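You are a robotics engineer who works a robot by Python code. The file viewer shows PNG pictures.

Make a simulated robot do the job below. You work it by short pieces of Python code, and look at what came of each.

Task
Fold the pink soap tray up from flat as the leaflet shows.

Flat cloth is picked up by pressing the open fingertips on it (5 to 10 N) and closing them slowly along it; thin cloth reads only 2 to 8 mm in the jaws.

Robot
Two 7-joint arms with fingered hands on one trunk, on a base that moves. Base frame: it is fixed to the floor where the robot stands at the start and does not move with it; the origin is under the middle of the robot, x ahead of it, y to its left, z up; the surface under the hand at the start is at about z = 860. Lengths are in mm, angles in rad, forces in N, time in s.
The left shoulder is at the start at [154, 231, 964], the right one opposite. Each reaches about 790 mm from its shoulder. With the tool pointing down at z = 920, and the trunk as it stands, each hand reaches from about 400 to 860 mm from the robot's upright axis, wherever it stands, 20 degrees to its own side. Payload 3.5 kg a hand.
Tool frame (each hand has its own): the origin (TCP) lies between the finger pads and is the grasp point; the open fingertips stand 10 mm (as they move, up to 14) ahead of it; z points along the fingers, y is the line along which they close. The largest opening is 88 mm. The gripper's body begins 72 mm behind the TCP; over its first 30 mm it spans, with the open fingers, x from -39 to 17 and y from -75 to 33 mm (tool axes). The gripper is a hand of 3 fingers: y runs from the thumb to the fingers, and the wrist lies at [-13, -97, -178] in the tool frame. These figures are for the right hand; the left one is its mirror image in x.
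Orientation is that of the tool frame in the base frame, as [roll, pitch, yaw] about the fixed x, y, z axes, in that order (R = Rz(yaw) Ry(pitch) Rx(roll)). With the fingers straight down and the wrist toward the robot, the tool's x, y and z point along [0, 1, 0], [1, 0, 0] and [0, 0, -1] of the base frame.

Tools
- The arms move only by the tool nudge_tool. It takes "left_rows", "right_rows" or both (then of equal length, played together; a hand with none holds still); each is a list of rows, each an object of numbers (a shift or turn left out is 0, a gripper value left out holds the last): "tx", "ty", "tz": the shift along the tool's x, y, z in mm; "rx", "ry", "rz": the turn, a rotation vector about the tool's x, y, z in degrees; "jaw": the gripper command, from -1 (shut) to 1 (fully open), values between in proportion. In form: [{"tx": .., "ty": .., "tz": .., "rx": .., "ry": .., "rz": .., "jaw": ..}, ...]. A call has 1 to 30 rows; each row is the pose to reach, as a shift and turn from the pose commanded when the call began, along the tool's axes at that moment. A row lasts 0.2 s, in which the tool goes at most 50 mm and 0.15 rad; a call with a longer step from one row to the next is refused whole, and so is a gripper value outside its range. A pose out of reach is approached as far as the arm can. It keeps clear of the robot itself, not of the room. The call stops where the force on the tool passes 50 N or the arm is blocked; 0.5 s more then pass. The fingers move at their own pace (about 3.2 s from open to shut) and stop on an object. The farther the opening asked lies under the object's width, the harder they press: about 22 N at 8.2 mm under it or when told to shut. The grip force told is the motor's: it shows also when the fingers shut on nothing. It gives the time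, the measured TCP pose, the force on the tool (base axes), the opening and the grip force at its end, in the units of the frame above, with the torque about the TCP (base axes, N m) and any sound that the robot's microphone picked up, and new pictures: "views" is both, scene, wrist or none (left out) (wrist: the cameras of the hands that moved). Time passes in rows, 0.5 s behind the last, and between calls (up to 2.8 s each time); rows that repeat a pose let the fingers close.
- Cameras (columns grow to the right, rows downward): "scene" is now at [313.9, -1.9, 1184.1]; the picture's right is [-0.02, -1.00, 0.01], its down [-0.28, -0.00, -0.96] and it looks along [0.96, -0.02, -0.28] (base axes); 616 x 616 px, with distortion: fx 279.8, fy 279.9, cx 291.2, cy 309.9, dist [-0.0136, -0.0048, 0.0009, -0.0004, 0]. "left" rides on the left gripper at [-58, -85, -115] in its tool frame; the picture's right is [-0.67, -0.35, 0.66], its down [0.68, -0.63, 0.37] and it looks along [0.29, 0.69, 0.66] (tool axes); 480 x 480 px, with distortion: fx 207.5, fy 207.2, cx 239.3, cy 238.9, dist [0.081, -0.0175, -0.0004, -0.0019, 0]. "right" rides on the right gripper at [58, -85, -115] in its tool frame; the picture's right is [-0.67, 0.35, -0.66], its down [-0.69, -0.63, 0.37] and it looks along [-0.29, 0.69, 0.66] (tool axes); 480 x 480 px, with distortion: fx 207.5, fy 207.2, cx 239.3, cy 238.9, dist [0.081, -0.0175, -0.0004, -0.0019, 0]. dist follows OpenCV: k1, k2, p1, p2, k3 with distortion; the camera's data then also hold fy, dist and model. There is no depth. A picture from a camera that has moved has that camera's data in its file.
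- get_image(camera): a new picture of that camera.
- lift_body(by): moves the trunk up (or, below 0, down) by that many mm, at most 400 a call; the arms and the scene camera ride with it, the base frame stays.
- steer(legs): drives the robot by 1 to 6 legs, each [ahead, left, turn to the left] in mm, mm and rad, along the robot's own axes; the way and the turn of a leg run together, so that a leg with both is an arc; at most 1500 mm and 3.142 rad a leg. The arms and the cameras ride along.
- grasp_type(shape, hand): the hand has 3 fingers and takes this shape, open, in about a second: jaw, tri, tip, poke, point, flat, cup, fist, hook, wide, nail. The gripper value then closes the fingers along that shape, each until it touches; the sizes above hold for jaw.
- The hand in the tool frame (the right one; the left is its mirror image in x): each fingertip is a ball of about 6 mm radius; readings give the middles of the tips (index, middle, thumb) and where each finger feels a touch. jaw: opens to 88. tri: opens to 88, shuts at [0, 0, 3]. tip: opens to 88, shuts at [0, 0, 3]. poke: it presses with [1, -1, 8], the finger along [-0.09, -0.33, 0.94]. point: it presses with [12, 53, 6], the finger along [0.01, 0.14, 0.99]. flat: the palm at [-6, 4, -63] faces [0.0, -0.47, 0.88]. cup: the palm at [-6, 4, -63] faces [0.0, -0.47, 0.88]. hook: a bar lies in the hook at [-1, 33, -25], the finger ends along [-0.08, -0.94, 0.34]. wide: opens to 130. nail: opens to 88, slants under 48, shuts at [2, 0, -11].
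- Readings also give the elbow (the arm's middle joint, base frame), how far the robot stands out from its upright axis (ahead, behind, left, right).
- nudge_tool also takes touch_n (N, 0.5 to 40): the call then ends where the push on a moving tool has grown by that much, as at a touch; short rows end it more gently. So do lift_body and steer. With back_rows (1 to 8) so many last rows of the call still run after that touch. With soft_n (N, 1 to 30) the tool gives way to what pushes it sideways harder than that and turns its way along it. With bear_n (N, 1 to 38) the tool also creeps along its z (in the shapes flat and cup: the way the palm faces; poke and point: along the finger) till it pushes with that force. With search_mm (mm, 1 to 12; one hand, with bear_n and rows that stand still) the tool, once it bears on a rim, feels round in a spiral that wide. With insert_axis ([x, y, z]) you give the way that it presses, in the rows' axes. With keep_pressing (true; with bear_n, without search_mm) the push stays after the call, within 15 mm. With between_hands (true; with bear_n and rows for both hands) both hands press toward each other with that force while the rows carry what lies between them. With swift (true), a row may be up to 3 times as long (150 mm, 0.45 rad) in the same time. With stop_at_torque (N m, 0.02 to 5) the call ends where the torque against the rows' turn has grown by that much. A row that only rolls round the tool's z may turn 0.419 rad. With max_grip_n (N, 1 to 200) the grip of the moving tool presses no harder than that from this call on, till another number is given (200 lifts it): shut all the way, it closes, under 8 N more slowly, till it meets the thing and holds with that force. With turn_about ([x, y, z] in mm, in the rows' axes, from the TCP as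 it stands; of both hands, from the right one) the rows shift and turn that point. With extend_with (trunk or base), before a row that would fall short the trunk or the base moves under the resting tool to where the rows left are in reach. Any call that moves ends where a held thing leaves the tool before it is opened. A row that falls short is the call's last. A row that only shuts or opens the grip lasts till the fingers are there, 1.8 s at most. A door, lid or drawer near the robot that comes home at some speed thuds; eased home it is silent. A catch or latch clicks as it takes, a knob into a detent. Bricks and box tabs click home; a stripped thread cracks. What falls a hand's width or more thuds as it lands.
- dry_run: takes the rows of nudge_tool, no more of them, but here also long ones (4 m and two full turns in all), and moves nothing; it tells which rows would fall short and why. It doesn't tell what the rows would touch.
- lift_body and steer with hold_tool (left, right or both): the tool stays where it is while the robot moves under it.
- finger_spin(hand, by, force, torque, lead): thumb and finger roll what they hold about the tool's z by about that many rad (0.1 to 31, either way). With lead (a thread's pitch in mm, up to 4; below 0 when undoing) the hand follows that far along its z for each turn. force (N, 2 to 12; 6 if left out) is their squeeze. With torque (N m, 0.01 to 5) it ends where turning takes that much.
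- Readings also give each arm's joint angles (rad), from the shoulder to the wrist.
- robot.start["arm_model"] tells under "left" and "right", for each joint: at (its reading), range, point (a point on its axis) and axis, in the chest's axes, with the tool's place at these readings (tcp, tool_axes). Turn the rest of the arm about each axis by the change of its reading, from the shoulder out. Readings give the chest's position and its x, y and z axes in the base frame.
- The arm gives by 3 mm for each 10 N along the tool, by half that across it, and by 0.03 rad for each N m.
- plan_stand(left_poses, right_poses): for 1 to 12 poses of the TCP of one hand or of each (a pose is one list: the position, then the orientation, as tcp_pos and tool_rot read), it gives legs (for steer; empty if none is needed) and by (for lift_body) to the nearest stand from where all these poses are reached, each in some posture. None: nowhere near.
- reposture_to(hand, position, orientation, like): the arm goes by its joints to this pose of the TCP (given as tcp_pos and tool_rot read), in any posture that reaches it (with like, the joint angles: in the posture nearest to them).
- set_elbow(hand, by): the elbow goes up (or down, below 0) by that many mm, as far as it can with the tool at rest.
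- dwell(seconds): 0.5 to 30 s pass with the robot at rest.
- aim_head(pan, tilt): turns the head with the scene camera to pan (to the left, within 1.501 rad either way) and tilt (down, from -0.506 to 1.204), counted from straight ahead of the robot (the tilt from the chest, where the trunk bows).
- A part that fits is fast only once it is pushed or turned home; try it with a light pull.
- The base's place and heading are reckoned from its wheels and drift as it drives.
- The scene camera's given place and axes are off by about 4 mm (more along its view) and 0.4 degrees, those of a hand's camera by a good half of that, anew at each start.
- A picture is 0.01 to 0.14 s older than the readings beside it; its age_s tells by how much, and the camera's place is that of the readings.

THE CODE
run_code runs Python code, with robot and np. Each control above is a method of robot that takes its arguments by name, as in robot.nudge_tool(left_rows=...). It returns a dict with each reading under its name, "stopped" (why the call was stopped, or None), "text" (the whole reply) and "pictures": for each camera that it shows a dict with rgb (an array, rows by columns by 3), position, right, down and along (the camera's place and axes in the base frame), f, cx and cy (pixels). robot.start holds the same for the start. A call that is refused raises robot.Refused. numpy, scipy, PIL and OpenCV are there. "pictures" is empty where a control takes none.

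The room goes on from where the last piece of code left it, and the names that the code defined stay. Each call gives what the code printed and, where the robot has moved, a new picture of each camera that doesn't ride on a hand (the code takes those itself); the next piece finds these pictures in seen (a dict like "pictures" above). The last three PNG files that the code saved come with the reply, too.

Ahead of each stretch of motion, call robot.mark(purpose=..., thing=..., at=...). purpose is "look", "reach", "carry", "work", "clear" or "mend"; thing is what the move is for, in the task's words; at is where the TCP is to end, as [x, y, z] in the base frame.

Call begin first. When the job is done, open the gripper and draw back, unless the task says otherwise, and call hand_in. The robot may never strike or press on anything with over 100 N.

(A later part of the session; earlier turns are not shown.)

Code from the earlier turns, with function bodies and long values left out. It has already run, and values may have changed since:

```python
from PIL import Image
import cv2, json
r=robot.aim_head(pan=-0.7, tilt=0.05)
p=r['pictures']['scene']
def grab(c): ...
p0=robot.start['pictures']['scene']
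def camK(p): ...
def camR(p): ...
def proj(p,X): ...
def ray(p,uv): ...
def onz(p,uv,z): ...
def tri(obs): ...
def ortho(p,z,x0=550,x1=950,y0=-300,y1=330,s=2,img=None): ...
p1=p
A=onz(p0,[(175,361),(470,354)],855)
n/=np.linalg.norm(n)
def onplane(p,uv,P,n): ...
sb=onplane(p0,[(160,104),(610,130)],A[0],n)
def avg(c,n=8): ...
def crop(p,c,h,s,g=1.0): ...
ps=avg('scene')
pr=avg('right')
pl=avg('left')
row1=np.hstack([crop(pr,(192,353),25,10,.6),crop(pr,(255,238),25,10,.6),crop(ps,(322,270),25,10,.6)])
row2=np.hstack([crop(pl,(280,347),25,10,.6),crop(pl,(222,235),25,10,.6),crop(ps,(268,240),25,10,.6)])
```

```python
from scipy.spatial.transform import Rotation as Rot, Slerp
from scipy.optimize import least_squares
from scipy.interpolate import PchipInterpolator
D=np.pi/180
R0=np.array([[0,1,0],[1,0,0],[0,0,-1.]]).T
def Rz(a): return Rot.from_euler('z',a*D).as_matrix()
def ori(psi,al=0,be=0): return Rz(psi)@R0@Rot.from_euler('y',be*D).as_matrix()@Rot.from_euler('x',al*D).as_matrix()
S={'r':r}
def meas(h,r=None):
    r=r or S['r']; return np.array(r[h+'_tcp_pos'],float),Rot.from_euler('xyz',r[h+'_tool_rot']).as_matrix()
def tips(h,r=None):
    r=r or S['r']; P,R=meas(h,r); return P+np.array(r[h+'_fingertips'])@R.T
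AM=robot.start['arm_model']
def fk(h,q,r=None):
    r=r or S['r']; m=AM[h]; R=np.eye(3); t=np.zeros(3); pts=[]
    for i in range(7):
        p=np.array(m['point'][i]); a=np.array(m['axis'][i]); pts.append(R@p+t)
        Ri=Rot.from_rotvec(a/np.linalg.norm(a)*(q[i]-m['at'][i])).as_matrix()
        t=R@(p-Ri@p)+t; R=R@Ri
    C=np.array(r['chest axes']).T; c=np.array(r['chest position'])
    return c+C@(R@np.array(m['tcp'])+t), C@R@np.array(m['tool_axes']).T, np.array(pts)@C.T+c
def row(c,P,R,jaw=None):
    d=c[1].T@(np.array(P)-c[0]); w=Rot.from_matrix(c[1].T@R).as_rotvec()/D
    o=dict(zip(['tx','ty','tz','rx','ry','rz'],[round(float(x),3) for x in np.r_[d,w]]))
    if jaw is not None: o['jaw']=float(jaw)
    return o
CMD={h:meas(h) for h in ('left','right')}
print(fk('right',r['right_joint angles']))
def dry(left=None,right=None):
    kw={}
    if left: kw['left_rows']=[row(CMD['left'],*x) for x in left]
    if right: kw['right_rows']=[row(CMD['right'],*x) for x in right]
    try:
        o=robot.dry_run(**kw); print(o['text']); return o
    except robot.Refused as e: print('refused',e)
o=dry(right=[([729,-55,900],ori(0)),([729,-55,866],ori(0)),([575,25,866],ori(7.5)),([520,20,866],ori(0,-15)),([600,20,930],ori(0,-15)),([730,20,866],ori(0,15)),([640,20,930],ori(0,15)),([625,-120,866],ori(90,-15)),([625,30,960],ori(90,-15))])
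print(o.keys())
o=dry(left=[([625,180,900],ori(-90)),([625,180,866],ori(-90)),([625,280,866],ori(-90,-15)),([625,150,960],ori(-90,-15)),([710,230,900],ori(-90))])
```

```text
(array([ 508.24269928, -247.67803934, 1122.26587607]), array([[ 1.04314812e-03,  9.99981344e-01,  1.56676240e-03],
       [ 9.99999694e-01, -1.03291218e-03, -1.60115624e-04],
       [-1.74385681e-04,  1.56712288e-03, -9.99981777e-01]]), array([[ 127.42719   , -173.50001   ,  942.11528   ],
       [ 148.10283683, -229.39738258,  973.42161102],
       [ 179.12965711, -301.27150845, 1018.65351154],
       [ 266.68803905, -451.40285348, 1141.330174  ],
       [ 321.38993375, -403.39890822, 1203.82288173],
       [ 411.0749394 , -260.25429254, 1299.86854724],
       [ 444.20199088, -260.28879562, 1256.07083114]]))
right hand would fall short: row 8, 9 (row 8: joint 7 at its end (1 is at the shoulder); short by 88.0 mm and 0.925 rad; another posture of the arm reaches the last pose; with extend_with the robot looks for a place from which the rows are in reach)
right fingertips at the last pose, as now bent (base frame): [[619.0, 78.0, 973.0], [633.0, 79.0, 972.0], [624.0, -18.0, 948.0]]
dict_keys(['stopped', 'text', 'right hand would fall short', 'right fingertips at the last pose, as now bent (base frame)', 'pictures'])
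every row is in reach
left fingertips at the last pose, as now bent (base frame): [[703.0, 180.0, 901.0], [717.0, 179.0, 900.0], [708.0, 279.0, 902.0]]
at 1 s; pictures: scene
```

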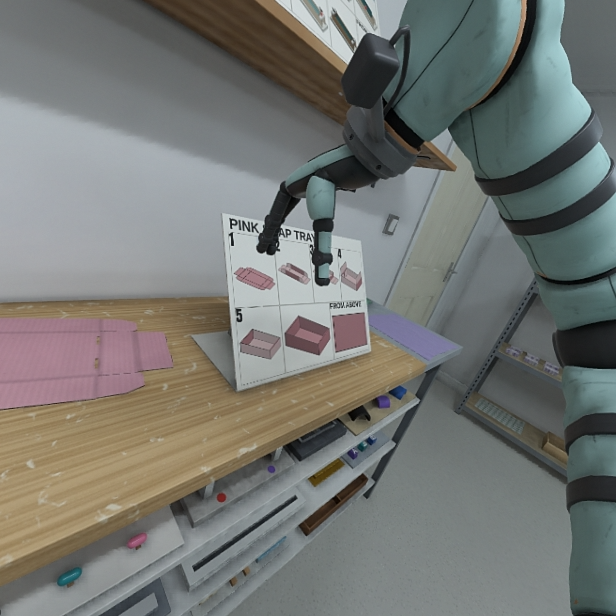

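```python
def ik(h,P,R,q0,ez=None,bound=True,w=0.02):
    lo,hi=np.array(AM[h]['range']).T
    def f(q):
        p,Rm,pts=fk(h,q)
        e=[*(p-P),*(200*Rot.from_matrix(R.T@Rm).as_rotvec())]
        if ez is not None: e.append(0.2*(pts[3,2]-ez))
        return np.r_[e,w*(q-q0)]
    q0=np.array(q0,float)
    s=least_squares(f,np.clip(q0,lo+1e-3,hi-1e-3) if bound else q0,bounds=(lo,hi) if bound else (-np.inf,np.inf))
    return s.x,np.linalg.norm(s.fun[:6])
np.set_printoptions(precision=2,suppress=True,linewidth=160)
poses=[([729,-55,950],ori(0)),([729,-55,866],ori(0)),([575,25,866],ori(7.5)),([520,20,866],ori(0,-15)),([600,20,930],ori(0,-15)),([730,20,866],ori(0,15)),([640,20,930],ori(0,15)),([640,-60,930],ori(45,0)),([700,-60,890],ori(90,0)),([625,-120,866],ori(90,-15)),([625,30,960],ori(90,-15)),([625,0,890],ori(90,15))]
rng=np.random.default_rng(0)
lo,hi=np.array(AM['right']['range']).T
sols=[]
for i in range(25):
    q,e=ik('right',np.array(poses[0][0],float),poses[0][1],rng.uniform(lo,hi),ez=1060)
    if e<1 and not any(np.abs(q-s).max()<.1 for s in sols): sols.append(q); print(q,fk('right',q)[2][3])
for s in sols:
    if fk('right',s)[2][3][1]>-200: continue
    for ez in (1000,1100):
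        print('branch',s,ez); q=s
        for P,R in poses:
            q,e=ik('right',np.array(P,float),R,q,ez=ez,bound=False); print(P,q,round(e,1),fk('right',q)[2][3].round(), 'OUT' if ((q<lo)|(q>hi)).any() else '')
```

```text
[ 2.58 -0.29  2.05  1.09 -1.24 -1.37  0.12] [ 356.07  -26.37 1060.  ]
[ 2.23  0.71 -1.32  1.1  -2.32  1.65 -2.74] [ 438.51 -268.82 1060.  ]
[ 2.23  0.71 -1.32  1.1   1.81 -1.65  1.39] [ 438.52 -268.8  1060.  ]
[ 2.58 -0.29  2.05  1.09  1.12  1.37  2.49] [ 356.06  -26.35 1060.  ]
branch [ 2.23  0.71 -1.32  1.1  -2.32  1.65 -2.74] 1000
[729, -55, 950] [ 2.01  0.59 -0.81  1.09 -2.88  1.97 -3.01] 0.0 [ 454. -253. 1000.] OUT
[729, -55, 866] [ 2.02  0.71 -1.21  1.24 -2.51  1.61 -2.63] 0.0 [ 450. -285. 1000.] 
[575, 25, 866] [ 2.01  0.7  -1.15  1.81 -2.69  1.95 -2.4 ] 0.0 [ 450. -283. 1000.] 
[520, 20, 866] [ 2.03  0.67 -1.21  2.14 -3.18  2.37 -2.26] 0.0 [ 452. -271. 1000.] OUT
[600, 20, 930] [ 2.01  0.66 -1.03  1.82 -3.12  2.23 -2.53] 0.0 [ 452. -269. 1000.] OUT
[730, 20, 866] [ 2.11  0.15 -0.56  0.34 -3.03  1.85 -3.19] 0.0 [ 434. -123. 1000.] OUT
[640, 20, 930] [ 2.05  0.45 -0.82  1.14 -2.93  2.35 -3.03] 0.0 [ 454. -210. 1000.] OUT
[640, -60, 930] [ 1.93  0.94 -0.93  1.54 -2.11  1.58 -3.34] 0.0 [ 428. -356. 1000.] OUT
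[700, -60, 890] [ 2.02  0.63 -1.04  0.67 -1.73  1.82 -4.75] 0.0 [ 453. -260. 1000.] OUT
[625, -120, 866] [ 1.9   1.17 -1.31  1.4  -1.01  1.28 -4.6 ] 0.0 [ 395. -412. 1000.] OUT
[625, 30, 960] [ 1.98  0.74 -0.94  1.18 -1.49  1.46 -4.23] 0.0 [ 448. -297. 1000.] OUT
[625, 0, 890] [ 2.03  0.59 -1.02  1.09 -2.01  1.91 -4.35] 0.0 [ 454. -251. 1000.] OUT
branch [ 2.23  0.71 -1.32  1.1  -2.32  1.65 -2.74] 1100
[729, -55, 950] [ 2.41  0.73 -1.68  1.1  -1.96  1.42 -2.62] 0.0 [ 423. -262. 1100.] 
[729, -55, 866] [ 2.44  0.7  -1.99  1.24 -1.78  1.08 -2.35] 0.0 [ 423. -257. 1100.] 
[575, 25, 866] [ 2.4   0.77 -1.64  1.81 -2.22  1.46 -2.04] 0.0 [ 421. -276. 1100.] 
[520, 20, 866] [ 2.4   0.73 -1.59  2.14 -2.69  1.88 -1.75] 0.0 [ 423. -263. 1100.] 
[600, 20, 930] [ 2.38  0.77 -1.5   1.83 -2.58  1.75 -2.04] 0.0 [ 421. -276. 1100.] 
[730, 20, 866] [ 2.49  0.16 -2.76  0.54 -0.54  1.29 -3.02] 5.3 [ 414. -114. 1066.] OUT
[640, 20, 930] [ 2.85 -0.32 -3.75  1.13  0.69  1.46 -3.61] 0.0 [ 307.   -5. 1100.] OUT
[640, -60, 930] [ 2.8  -0.29 -3.94  1.54  1.25  1.69 -5.03] 0.0 [ 321.  -15. 1100.] OUT
[700, -60, 890] [ 2.49  0.43 -2.89  0.68  0.17  1.61 -5.19] 1.1 [ 427. -195. 1090.] OUT
[625, -120, 866] [ 2.44  1.08 -2.23  1.39 -0.23  1.13 -5.03] 0.0 [ 387. -369. 1100.] OUT
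[625, 30, 960] [ 2.4   0.83 -1.77  1.19 -0.59  1.13 -4.49] 0.0 [ 417. -294. 1100.] OUT
[625, 0, 890] [ 2.44  0.65 -1.87  1.09 -1.06  1.41 -4.37] 0.0 [ 425. -240. 1100.] OUT
branch [ 2.23  0.71 -1.32  1.1   1.81 -1.65  1.39] 1000
[729, -55, 950] [ 2.01  0.59 -0.81  1.09  1.56 -1.97  1.43] 0.0 [ 454. -253. 1000.] 
[729, -55, 866] [ 2.02  0.71 -1.21  1.24  1.6  -1.61  1.48] 0.0 [ 450. -285. 1000.] 
[575, 25, 866] [ 2.01  0.7  -1.15  1.81  1.72 -1.95  2.01] 0.0 [ 450. -283. 1000.] 
[520, 20, 866] [ 2.03  0.67 -1.21  2.14  1.74 -2.37  2.66] 0.0 [ 452. -271. 1000.] 
[600, 20, 930] [ 2.01  0.65 -1.03  1.82  1.61 -2.23  2.21] 0.0 [ 452. -269. 1000.] 
[730, 20, 866] [ 2.11  0.15 -0.56  0.34  1.27 -1.85  1.12] 0.0 [ 434. -123. 1000.] 
[640, 20, 930] [ 2.05  0.45 -0.82  1.14  1.96 -2.35  1.85] 0.0 [ 454. -210. 1000.] 
[640, -60, 930] [ 1.93  0.94 -0.93  1.54  1.96 -1.58  0.74] 0.0 [ 428. -356. 1000.] 
[700, -60, 890] [ 2.02  0.63 -1.04  0.67  2.55 -1.82 -0.47] 0.0 [ 453. -260. 1000.] 
[625, -120, 866] [ 1.9   1.17 -1.31  1.4   2.84 -1.28 -0.74] 0.0 [ 395. -412. 1000.] 
[625, 30, 960] [ 1.98  0.74 -0.94  1.18  2.5  -1.46 -0.25] 0.0 [ 448. -297. 1000.] 
[625, 0, 890] [ 2.03  0.59 -1.02  1.09  2.36 -1.91  0.02] 0.0 [ 454. -251. 1000.] 
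branch [ 2.23  0.71 -1.32  1.1   1.81 -1.65  1.39] 1100
[729, -55, 950] [ 2.41  0.73 -1.68  1.1   1.99 -1.42  1.33] 0.0 [ 423. -262. 1100.] 
[729, -55, 866] [ 2.44  0.7  -2.    1.24  1.95 -1.08  1.37] 0.0 [ 423. -257. 1100.] 
[575, 25, 866] [ 2.4   0.77 -1.64  1.81  1.76 -1.46  1.94] 0.0 [ 421. -276. 1100.] 
[520, 20, 866] [ 2.4   0.73 -1.59  2.14  1.65 -1.88  2.6 ] 0.0 [ 423. -263. 1100.] 
[600, 20, 930] [ 2.38  0.77 -1.5   1.83  1.64 -1.75  2.18] 0.0 [ 421. -276. 1100.] 
[730, 20, 866] [ 2.49  0.16 -2.76  0.54  3.31 -1.28  0.83] 5.3 [ 414. -114. 1066.] OUT
[640, 20, 930] [ 2.42  0.6  -1.59  1.15  2.26 -1.7   1.57] 0.0 [ 425. -224. 1100.] 
[640, -60, 930] [ 2.38  1.05 -1.65  1.55  2.19 -1.07  0.5 ] 0.0 [ 394. -356. 1100.] 
[700, -60, 890] [ 2.49  0.43 -2.89  0.68  4.27 -1.61 -1.09] 1.1 [ 427. -195. 1090.] OUT
[625, -120, 866] [ 2.44  1.08 -2.23  1.39  3.53 -1.13 -1.28] 0.0 [ 387. -369. 1100.] OUT
[625, 30, 960] [ 2.4   0.83 -1.77  1.19  3.16 -1.13 -0.74] 0.0 [ 417. -294. 1100.] OUT
[625, 0, 890] [ 2.44  0.65 -1.87  1.09  2.89 -1.41 -0.42] 0.0 [ 425. -240. 1100.] OUT
at 1 s; pictures: none, as the robot has not moved
```

```python
BOX={'c':np.array([787.8,-7.3,856.]),'th':-7.5}
def B(u,v,w,b=None):
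    b=b or BOX; return b['c']+Rz(b['th'])@np.array([u,v,w],float)
def toB(P,b=None):
    b=b or BOX; return (np.array(P)-b['c'])@Rz(b['th'])
for th in (-7.5,0):
  b={'c':np.array([582,70,856.]),'th':th}
  for h,q0,ps_ in (('right',[2.23,0.71,-1.32,1.1,1.81,-1.65,1.39],[(-50,-55,10,7.5,0),(-95,-60,5,15,-20),(-20,-60,60,15,-10),(95,-60,10,0,15),(20,-60,60,0,15),(70,-150,30,60,0),(-70,-150,30,60,0),(0,-100,30,90,0),(0,-195,10,90,-15),(0,-60,100,90,-15),(0,-100,30,90,15)]),
                 ('left',r['left_joint angles'],[(0,100,60,-90,0),(0,100,10,-90,0),(70,150,30,-60,0),(-70,150,30,-60,0),(0,195,10,-90,-15),(0,60,100,-90,-15),(0,100,30,-90,15)])):
    for ez in (960,1040):
        q=q0; print(h,th,ez)
        for u,v,w,psi,al in ps_:
            q,e=ik(h,B(u,v,w,b),ori(psi+th,al),q,ez=ez,bound=False); print((u,v,w,psi,al),q,round(e,1),fk(h,q)[2][3].round(), 'OUT' if ((q<lo)|(q>hi)).any() else '')
```

```text
right -7.5 960
(-50, -55, 10, 7.5, 0) [ 1.89  0.6  -0.97  1.96  1.96 -2.48  2.53] 0.0 [ 456. -264.  960.] 
(-95, -60, 5, 15, -20) [ 1.9   0.61 -1.13  2.32  1.76 -2.63  2.79] 0.0 [ 455. -266.  960.] 
(-20, -60, 60, 15, -10) [ 1.87  0.64 -0.85  1.98  1.76 -2.41  2.23] 0.0 [ 454. -279.  960.] 
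(95, -60, 10, 0, 15) [ 1.92  0.46 -0.83  1.13  1.77 -2.24  1.85] 0.0 [ 457. -222.  960.] 
(20, -60, 60, 0, 15) [ 1.91  0.46 -0.69  1.43  2.28 -2.85  2.52] 0.0 [ 457. -225.  960.] 
(70, -150, 30, 60, 0) [ 1.74  0.99 -0.83  1.62  4.2  -4.74  2.78] 0.0 [ 417. -383.  960.] OUT
(-70, -150, 30, 60, 0) [ 1.67  1.11 -0.73  2.19  4.12 -4.65  3.2 ] 0.0 [ 395. -417.  960.] OUT
(0, -100, 30, 90, 0) [ 1.78  0.9  -0.85  1.65  4.44 -4.71  2.39] 0.0 [ 431. -356.  960.] OUT
(0, -195, 10, 90, -15) [ 1.56  1.31 -0.86  1.83  4.97 -5.12  2.16] 0.0 [ 351. -463.  960.] OUT
(0, -60, 100, 90, -15) [ 1.79  0.84 -0.7   1.59  4.53 -4.83  2.44] 0.0 [ 437. -341.  960.] OUT
(0, -100, 30, 90, 15) [ 1.84  0.72 -0.8   1.52  4.08 -4.26  2.23] 0.0 [ 449. -305.  960.] OUT
right -7.5 1040
(-50, -55, 10, 7.5, 0) [ 2.16  0.73 -1.29  1.97  1.87 -2.02  2.37] 0.0 [ 443. -278. 1040.] 
(-95, -60, 5, 15, -20) [ 2.17  0.7  -1.38  2.33  1.64 -2.23  2.73] 0.0 [ 444. -270. 1040.] 
(-20, -60, 60, 15, -10) [ 2.13  0.8  -1.17  1.99  1.71 -1.99  2.16] 0.0 [ 439. -301. 1040.] 
(95, -60, 10, 0, 15) [ 2.2   0.6  -1.42  1.14  2.03 -1.77  1.71] 0.0 [ 447. -237. 1040.] 
(20, -60, 60, 0, 15) [ 2.16  0.66 -1.15  1.44  2.15 -2.16  2.11] 0.0 [ 446. -258. 1040.] 
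(70, -150, 30, 60, 0) [ 2.09  1.13 -1.37  1.63  2.11 -1.15  0.38] 0.0 [ 399. -392. 1040.] 
(-70, -150, 30, 60, 0) [ 2.03  1.29 -1.19  2.2   1.93 -1.24  0.91] 0.0 [ 369. -430. 1040.] 
(0, -100, 30, 90, 0) [ 2.1   1.04 -1.35  1.66  2.4  -1.2  -0.08] 0.0 [ 414. -367. 1040.] 
(0, -195, 10, 90, -15) [ 2.06  1.42 -1.55  1.84  2.75 -0.89 -0.7 ] 0.0 [ 341. -457. 1040.] 
(0, -60, 100, 90, -15) [ 2.09  1.02 -1.21  1.61  2.46 -1.07 -0.15] 0.0 [ 415. -364. 1040.] 
(0, -100, 30, 90, 15) [ 2.13  0.88 -1.29  1.53  2.4  -1.59  0.16] 0.0 [ 432. -323. 1040.] 
left -7.5 960
(0, 100, 60, -90, 0) [ 1.7   1.04 -0.65  1.39  2.68 -2.07 -0.15] 0.0 [406. 400. 960.] 
(0, 100, 10, -90, 0) [ 1.68  1.13 -0.85  1.46  2.63 -1.81 -0.37] 0.0 [393. 418. 960.] 
(70, 150, 30, -60, 0) [ 1.69  1.09 -0.74  1.26  2.33 -1.72 -0.09] 0.0 [400. 410. 960.] 
(-70, 150, 30, -60, 0) [ 1.32  1.46 -0.46  1.92  2.4  -1.57  0.11] 0.0 [303. 496. 960.] 
(0, 195, 10, -90, -15) [ 1.59  1.28 -0.88  1.21  3.01 -1.9  -0.71] 0.0 [361. 454. 960.] OUT
(0, 60, 100, -90, -15) [ 1.7   1.03 -0.61  1.37  2.75 -1.87 -0.24] 0.0 [408. 397. 960.] 
(0, 100, 30, -90, 15) [ 1.73  0.99 -0.73  1.45  2.56 -2.2  -0.01] 0.0 [417. 384. 960.] 
left -7.5 1040
(0, 100, 60, -90, 0) [ 2.06  1.22 -1.32  1.41  2.87 -1.68 -0.53] 0.0 [ 382.  414. 1040.] OUT
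(0, 100, 10, -90, 0) [ 2.08  1.24 -1.51  1.47  2.85 -1.48 -0.71] 0.0 [ 379.  419. 1040.] 
(70, 150, 30, -60, 0) [ 2.08  1.23 -1.49  1.27  2.64 -1.34 -0.39] 0.0 [ 382.  415. 1040.] 
(-70, 150, 30, -60, 0) [ 1.95  1.66 -1.3   1.95  2.51 -1.23 -0.17] 0.0 [ 279.  495. 1040.] 
(0, 195, 10, -90, -15) [ 2.1   1.35 -1.78  1.22  3.36 -1.68 -1.1 ] 0.0 [ 356.  443. 1040.] OUT
(0, 60, 100, -90, -15) [ 2.06  1.22 -1.29  1.39  3.03 -1.55 -0.62] 0.0 [ 382.  414. 1040.] OUT
(0, 100, 30, -90, 15) [ 2.08  1.15 -1.34  1.46  2.66 -1.76 -0.36] 0.0 [ 395.  396. 1040.] 
right 0 960
(-50, -55, 10, 7.5, 0) [ 1.87  0.66 -0.96  1.98  1.84 -2.29  2.25] 0.0 [ 453. -285.  960.] 
(-95, -60, 5, 15, -20) [ 1.86  0.74 -1.11  2.38  1.5  -2.28  2.42] 0.0 [ 448. -307.  960.] 
(-20, -60, 60, 15, -10) [ 1.85  0.7  -0.84  1.98  1.66 -2.18  1.96] 0.0 [ 450. -298.  960.] 
(95, -60, 10, 0, 15) [ 1.93  0.41 -0.8   1.04  1.7  -2.16  1.63] 0.0 [ 456. -208.  960.] 
(20, -60, 60, 0, 15) [ 1.91  0.46 -0.68  1.4   2.12 -2.67  2.2 ] 0.0 [ 457. -226.  960.] 
(70, -150, 30, 60, 0) [ 1.77  0.92 -0.83  1.45  2.05 -1.56  0.33] 0.0 [ 428. -363.  960.] 
(-70, -150, 30, 60, 0) [ 1.66  1.14 -0.74  2.09  2.03 -1.55  0.75] 0.0 [ 389. -424.  960.] 
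(0, -100, 30, 90, 0) [ 1.8   0.85 -0.86  1.52  2.33 -1.65  0.  ] 0.0 [ 437. -343.  960.] 
(0, -195, 10, 90, -15) [ 1.63  1.22 -0.93  1.62  2.63 -1.33 -0.52] 0.0 [ 374. -441.  960.] 
(0, -60, 100, 90, -15) [ 1.81  0.79 -0.7   1.46  2.35 -1.55 -0.03] 0.0 [ 442. -327.  960.] 
(0, -100, 30, 90, 15) [ 1.85  0.68 -0.79  1.42  2.33 -2.07  0.27] 0.0 [ 451. -294.  960.] 
right 0 1040
(-50, -55, 10, 7.5, 0) [ 2.14  0.79 -1.29  1.99  1.79 -1.87  2.15] 0.0 [ 439. -297. 1040.] 
(-95, -60, 5, 15, -20) [ 2.14  0.83 -1.39  2.39  1.44 -1.97  2.46] 0.0 [ 436. -310. 1040.] 
(-20, -60, 60, 15, -10) [ 2.12  0.86 -1.18  1.99  1.64 -1.79  1.93] 0.0 [ 433. -320. 1040.] 
(95, -60, 10, 0, 15) [ 2.21  0.55 -1.44  1.05  2.04 -1.69  1.51] 0.0 [ 447. -223. 1040.] 
(20, -60, 60, 0, 15) [ 2.16  0.66 -1.16  1.41  2.11 -2.07  1.91] 0.0 [ 446. -258. 1040.] 
(70, -150, 30, 60, 0) [ 2.1   1.05 -1.41  1.46  2.27 -1.16  0.12] 0.0 [ 411. -372. 1040.] 
(-70, -150, 30, 60, 0) [ 2.03  1.31 -1.24  2.1   2.05 -1.17  0.59] 0.0 [ 365. -435. 1040.] 
(0, -100, 30, 90, 0) [ 2.11  0.99 -1.38  1.53  2.55 -1.28 -0.28] 0.0 [ 420. -354. 1040.] 
(0, -195, 10, 90, -15) [ 2.08  1.31 -1.6   1.63  2.95 -1.09 -0.88] 0.0 [ 365. -435. 1040.] OUT
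(0, -60, 100, 90, -15) [ 2.1   0.97 -1.23  1.48  2.65 -1.19 -0.34] 0.0 [ 422. -350. 1040.] 
(0, -100, 30, 90, 15) [ 2.13  0.84 -1.31  1.43  2.48 -1.62 -0.02] 0.0 [ 435. -313. 1040.] 
left 0 960
(0, 100, 60, -90, 0) [ 1.66  1.12 -0.64  1.53  2.6  -1.93 -0.07] 0.0 [392. 420. 960.] 
(0, 100, 10, -90, 0) [ 1.63  1.2  -0.82  1.59  2.54 -1.68 -0.26] 0.0 [378. 436. 960.] 
(70, 150, 30, -60, 0) [ 1.63  1.19 -0.73  1.44  2.26 -1.63  0.06] 0.0 [378. 436. 960.] 
(-70, 150, 30, -60, 0) [ 1.24  1.49 -0.37  2.05  2.3  -1.52  0.31] 0.0 [289. 504. 960.] 
(0, 195, 10, -90, -15) [ 1.44  1.41 -0.77  1.45  2.9  -1.67 -0.68] 0.0 [324. 484. 960.] OUT
(0, 60, 100, -90, -15) [ 1.66  1.11 -0.61  1.51  2.65 -1.7  -0.18] 0.0 [394. 417. 960.] 
(0, 100, 30, -90, 15) [ 1.71  1.04 -0.73  1.55  2.51 -2.12  0.11] 0.0 [408. 398. 960.] 
left 0 1040
(0, 100, 60, -90, 0) [ 2.04  1.3  -1.29  1.54  2.76 -1.55 -0.41] 0.0 [ 366.  432. 1040.] 
(0, 100, 10, -90, 0) [ 2.07  1.32 -1.48  1.61  2.74 -1.35 -0.58] 0.0 [ 363.  436. 1040.] 
(70, 150, 30, -60, 0) [ 2.06  1.34 -1.45  1.45  2.5  -1.25 -0.21] 0.0 [ 359.  440. 1040.] 
(-70, 150, 30, -60, 0) [ 1.91  1.72 -1.23  2.09  2.37 -1.16  0.06] 0.0 [ 262.  503. 1040.] 
(0, 195, 10, -90, -15) [ 2.07  1.52 -1.7   1.46  3.2  -1.45 -1.04] 0.0 [ 317.  474. 1040.] OUT
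(0, 60, 100, -90, -15) [ 2.04  1.3  -1.26  1.53  2.91 -1.38 -0.54] 0.0 [ 366.  432. 1040.] OUT
(0, 100, 30, -90, 15) [ 2.07  1.2  -1.32  1.57  2.59 -1.69 -0.22] 0.0 [ 386.  410. 1040.]
at 1 s; pictures: none, as the robot has not moved
```

```python
q0=np.array(r['right_joint angles'])
for tgt in ([700,-55,960],[640,-80,1000]):
    q1,e=ik('right',np.array(tgt,float),ori(0),[2.23,0.71,-1.32,1.1,1.81,-1.65,1.39],ez=1030); print(q1)
    for s in np.linspace(0,1,11):
        P,R,pts=fk('right',q0+(q1-q0)*s); print(P.round(),(P+R@[0,55,8]).round(),(P+R@[0,-55,8]).round(),pts[5].round(),pts[3].round())
im=np.hstack([ortho(p0,855,420,620,-300,330,1.5),]); im2=ortho(pl,855,420,620,-300,330,1.5); im3=ortho(pr,855,420,620,-300,330,1.5)
Image.fromarray(np.vstack([im,im2,im3])).save('a.png')
```

```text
[ 2.1   0.72 -1.02  1.25  1.74 -1.93  1.56]
[ 508. -248. 1122.] [ 563. -248. 1114.] [ 453. -248. 1114.] [ 411. -260. 1300.] [ 267. -451. 1141.]
[ 523. -153. 1138.] [ 578. -149. 1129.] [ 468. -151. 1132.] [ 432. -239. 1297.] [ 287. -436. 1145.]
[ 520.  -63. 1180.] [ 573.  -53. 1164.] [ 465.  -60. 1186.] [ 452. -218. 1291.] [ 308. -420. 1146.]
[ 520.   -3. 1247.] [ 566.   16. 1222.] [ 471.   -7. 1272.] [ 473. -197. 1282.] [ 329. -403. 1143.]
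[ 547.   14. 1317.] [ 578.   48. 1287.] [ 513.   -7. 1356.] [ 494. -177. 1270.] [ 350. -386. 1136.]
[ 606.   -5. 1354.] [ 622.   44. 1333.] [ 596.  -47. 1389.] [ 515. -156. 1255.] [ 371. -368. 1126.]
[ 683.  -37. 1333.] [ 691.   18. 1334.] [ 687.  -91. 1343.] [ 535. -137. 1237.] [ 390. -351. 1112.]
[ 744.  -62. 1257.] [ 761.  -13. 1278.] [ 743. -113. 1236.] [ 554. -118. 1216.] [ 407. -333. 1095.]
[ 767.  -69. 1149.] [ 803.  -36. 1176.] [ 745. -106. 1113.] [ 572. -101. 1193.] [ 422. -316. 1076.]
[ 747.  -64. 1043.] [ 799.  -49. 1057.] [ 703.  -81. 1014.] [ 588.  -84. 1167.] [ 435. -299. 1054.]
[700. -55. 960.] [755. -55. 952.] [645. -55. 952.] [ 603.  -68. 1138.] [ 445. -282. 1030.]
[ 2.06  0.82 -0.84  1.51  1.95 -2.27  1.82]
[ 508. -248. 1122.] [ 563. -248. 1114.] [ 453. -248. 1114.] [ 411. -260. 1300.] [ 267. -451. 1141.]
[ 517. -147. 1140.] [ 572. -141. 1133.] [ 462. -145. 1133.] [ 425. -238. 1296.] [ 286. -438. 1144.]
[ 503.  -53. 1189.] [ 555.  -41. 1175.] [ 448.  -52. 1194.] [ 439. -216. 1290.] [ 305. -424. 1143.]
[ 491.    3. 1266.] [ 536.   26. 1242.] [ 442.   -5. 1290.] [ 452. -196. 1282.] [ 325. -411. 1140.]
[ 511.    9. 1341.] [ 540.   48. 1315.] [ 481.  -19. 1378.] [ 466. -176. 1271.] [ 344. -396. 1133.]
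[ 571.  -19. 1375.] [ 583.   33. 1361.] [ 565.  -67. 1403.] [ 479. -158. 1259.] [ 364. -382. 1122.]
[ 646.  -53. 1345.] [ 652.    1. 1355.] [ 652. -109. 1345.] [ 493. -142. 1246.] [ 382. -369. 1109.]
[ 699.  -74. 1262.] [ 717.  -30. 1290.] [ 696. -121. 1232.] [ 506. -127. 1231.] [ 398. -355. 1093.]
[ 710.  -79. 1157.] [ 748.  -52. 1185.] [ 683. -110. 1118.] [ 518. -114. 1214.] [ 413. -341. 1074.]
[ 682.  -78. 1064.] [ 735.  -66. 1076.] [ 635.  -92. 1037.] [ 531. -102. 1197.] [ 427. -328. 1053.]
[ 640.  -80. 1000.] [695. -80. 992.] [585. -80. 992.] [ 543.  -93. 1178.] [ 437. -315. 1030.]
at 1 s; pictures: a.png
```

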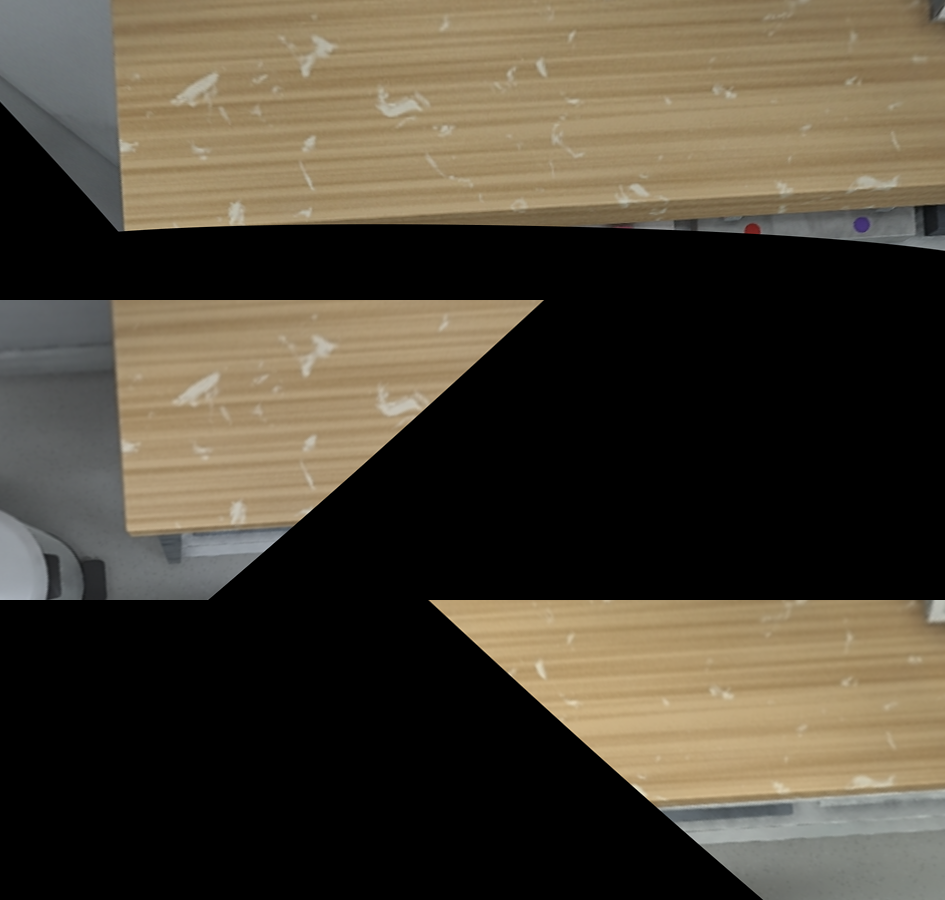

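```python
def show(r,hs=('left','right')):
    print('t',r['t'],'stopped:',r['stopped'])
    for h in hs:
        P,R=meas(h,r)
        print(h,'P',P,'box',toB(P).round(1),'rot',r[h+'_tool_rot'],'F',r[h+'_force'],'T',r[h+'_torque'],'w',r[h+'_grip_width'],'g',r[h+'_grasp_force'])
        print('   tips',r[h+'_fingertips'],'box',toB(tips(h,r)).round(1).tolist())
        print('   q',r[h+'_joint angles'],'elbow',r[h+'_elbow'])
    for k in r:
        if k not in robot.start and k not in('pictures',): print('  ',k,':',r[k])
robot.mark(purpose="reach", thing="pink soap tray", at=[720,-55,930])
r=robot.grasp_type(shape='nail',hand='right'); S['r']=r
q1,e=ik('right',np.array([720,-55,930.]),ori(0),[2.23,0.71,-1.32,1.1,1.81,-1.65,1.39],ez=1030)
try:
    r=robot.reposture_to(hand='right',position=[720,-55,930],orientation=list(Rot.from_matrix(ori(0)).as_euler('xyz')),like=[float(x) for x in q1]); S['r']=r
except robot.Refused as e: print(e)
show(r)
ps=avg('scene',4); Image.fromarray(crop(ps,(300,300),100,6)).save('a.png')
pr=avg('right',4); Image.fromarray(crop(pr,(240,240),240,2.5)).save('b.png')
```

```text
t 7.3 stopped: None
left P [ 509.1  268.8 1089.1] box [-312.4  237.4  233.1] rot [-3.139, 0.002, 1.571] F [0.4, 0.7, -0.3] T [0.0, 0.02, -0.01] w 87.8 g 0.0
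   tips [[-5.4, 48.5, 2.7], [9.6, 49.6, 3.0], [-0.2, -50.2, 1.0]] box [[-263.6, 238.3, 230.3], [-264.4, 253.4, 230.0], [-362.1, 230.6, 232.2]]
   q [2.271, 1.541, -0.867, 1.845, 2.541, -2.347, 1.733] elbow [296.6, 469.4, 1085.7]
right P [720.6 -55.8 930.8] box [-60.3 -56.9  74.8] rot [3.14, 0.002, 1.569] F [-0.3, 0.1, 0.2] T [0.0, -0.01, -0.04] w 83.2 g 0.1
   tips [[-0.2, 49.5, 2.5], [-7.5, -3.5, -40.5], [-0.3, -50.4, 1.3]] box [[-11.2, -50.7, 72.4], [-62.9, -64.7, 115.3], [-110.2, -63.6, 73.4]]
   q [2.124, 0.738, -1.161, 1.232, 1.723, -1.765, 1.503] elbow [443.5, -287.2, 1033.2]
at 7 s; pictures: scene, a.png, b.png
```

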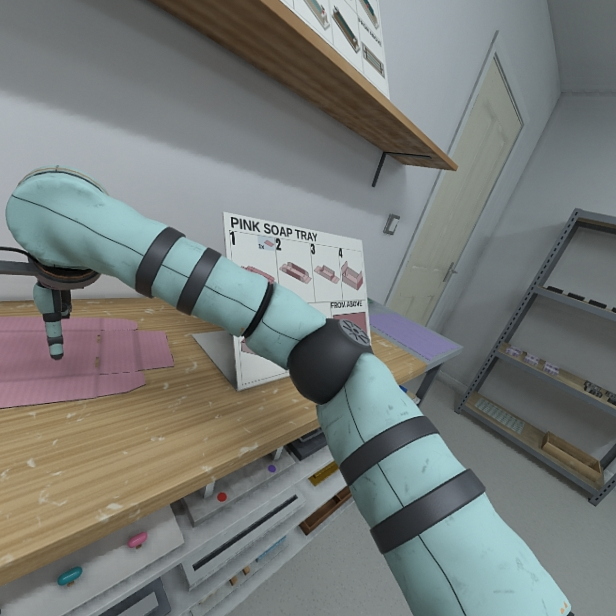

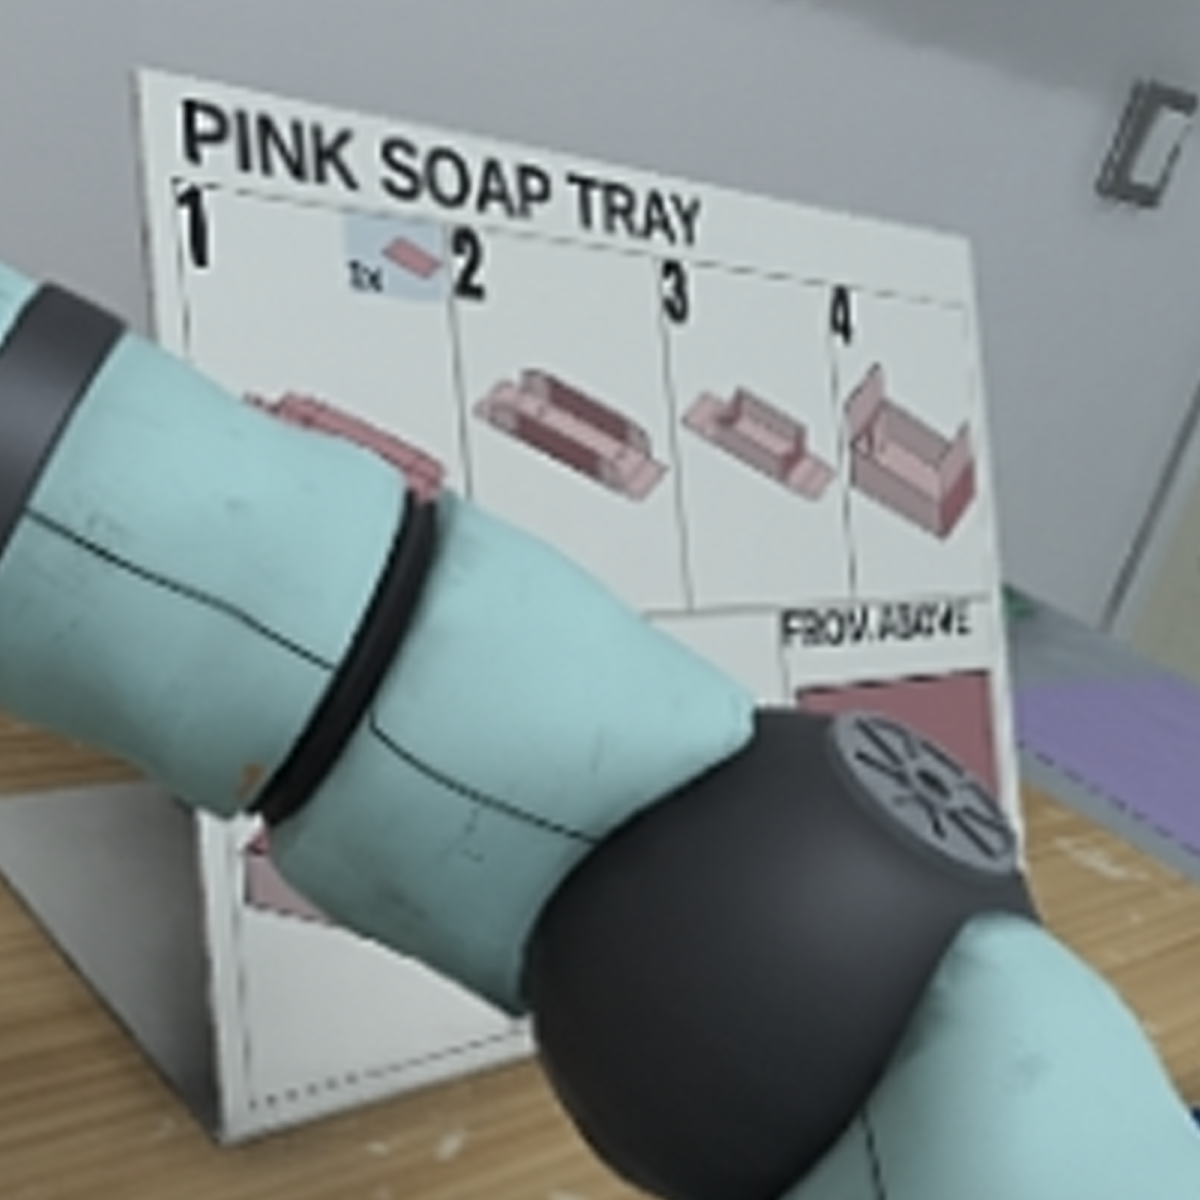

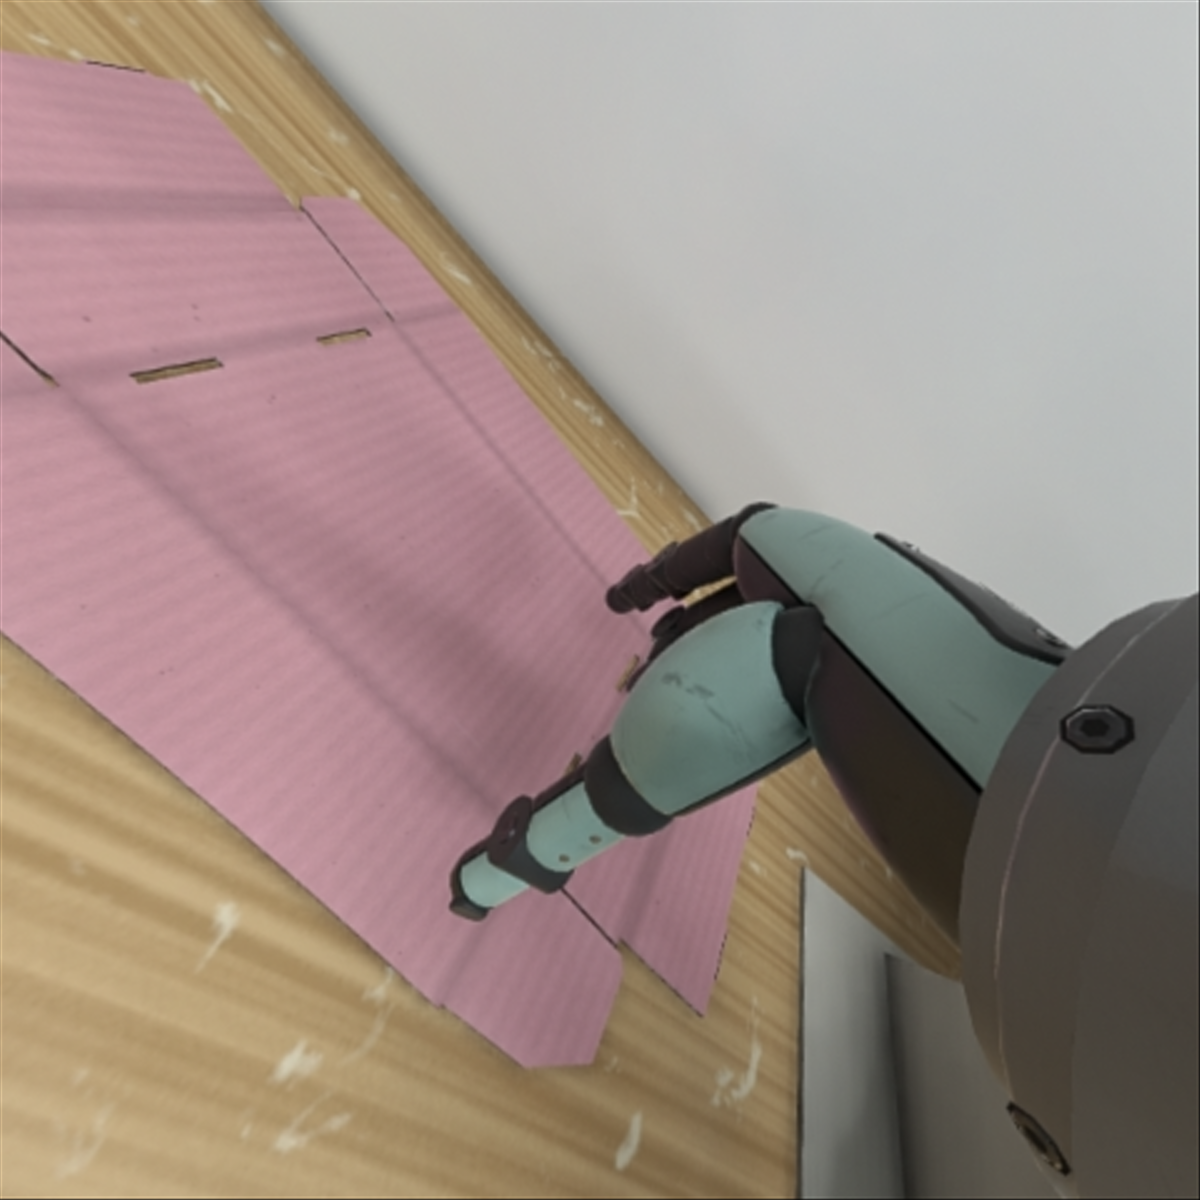

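```python
robot.mark(purpose="look", thing="pink soap tray", at=[720,-55,930])
r=robot.aim_head(pan=0.1,tilt=0.4); S['r']=r
def orthoB(p,w=0,ur=(-150,150),vr=(-250,250),s=3,grid=True,b=None):
    us=np.arange(ur[1],ur[0],-1/s); vs=np.arange(vr[1],vr[0],-1/s)
    U,V=np.meshgrid(us,vs,indexing='ij'); b=b or BOX
    X=np.c_[U.ravel(),V.ravel(),np.full(U.size,w)]@Rz(b['th']).T+b['c']
    uv=proj(p,X).astype(np.float32)
    im=cv2.remap(p['rgb'],uv[:,0].reshape(U.shape),uv[:,1].reshape(U.shape),cv2.INTER_CUBIC)
    if grid:
        for u in range(int(np.ceil(ur[0]/10)*10),int(ur[1])+1,10):
            for v in range(int(np.ceil(vr[0]/10)*10),int(vr[1])+1,10):
                c=(int(round((vr[1]-v)*s)),int(round((ur[1]-u)*s)))
                big=u%50==0 and v%50==0
                cv2.circle(im,c,2 if big else 0,(0,0,255),-1)
                if big: cv2.putText(im,f'{u},{v}',(c[0]+3,c[1]-3),0,.35,(0,0,160),1)
    return im
prA=pr
Image.fromarray(orthoB(pr,1)).save('a.png')
Image.fromarray(crop(pr,(180,390),70,8)).save('b.png')
```

```text
at 9 s; pictures: scene, a.png, b.png
```

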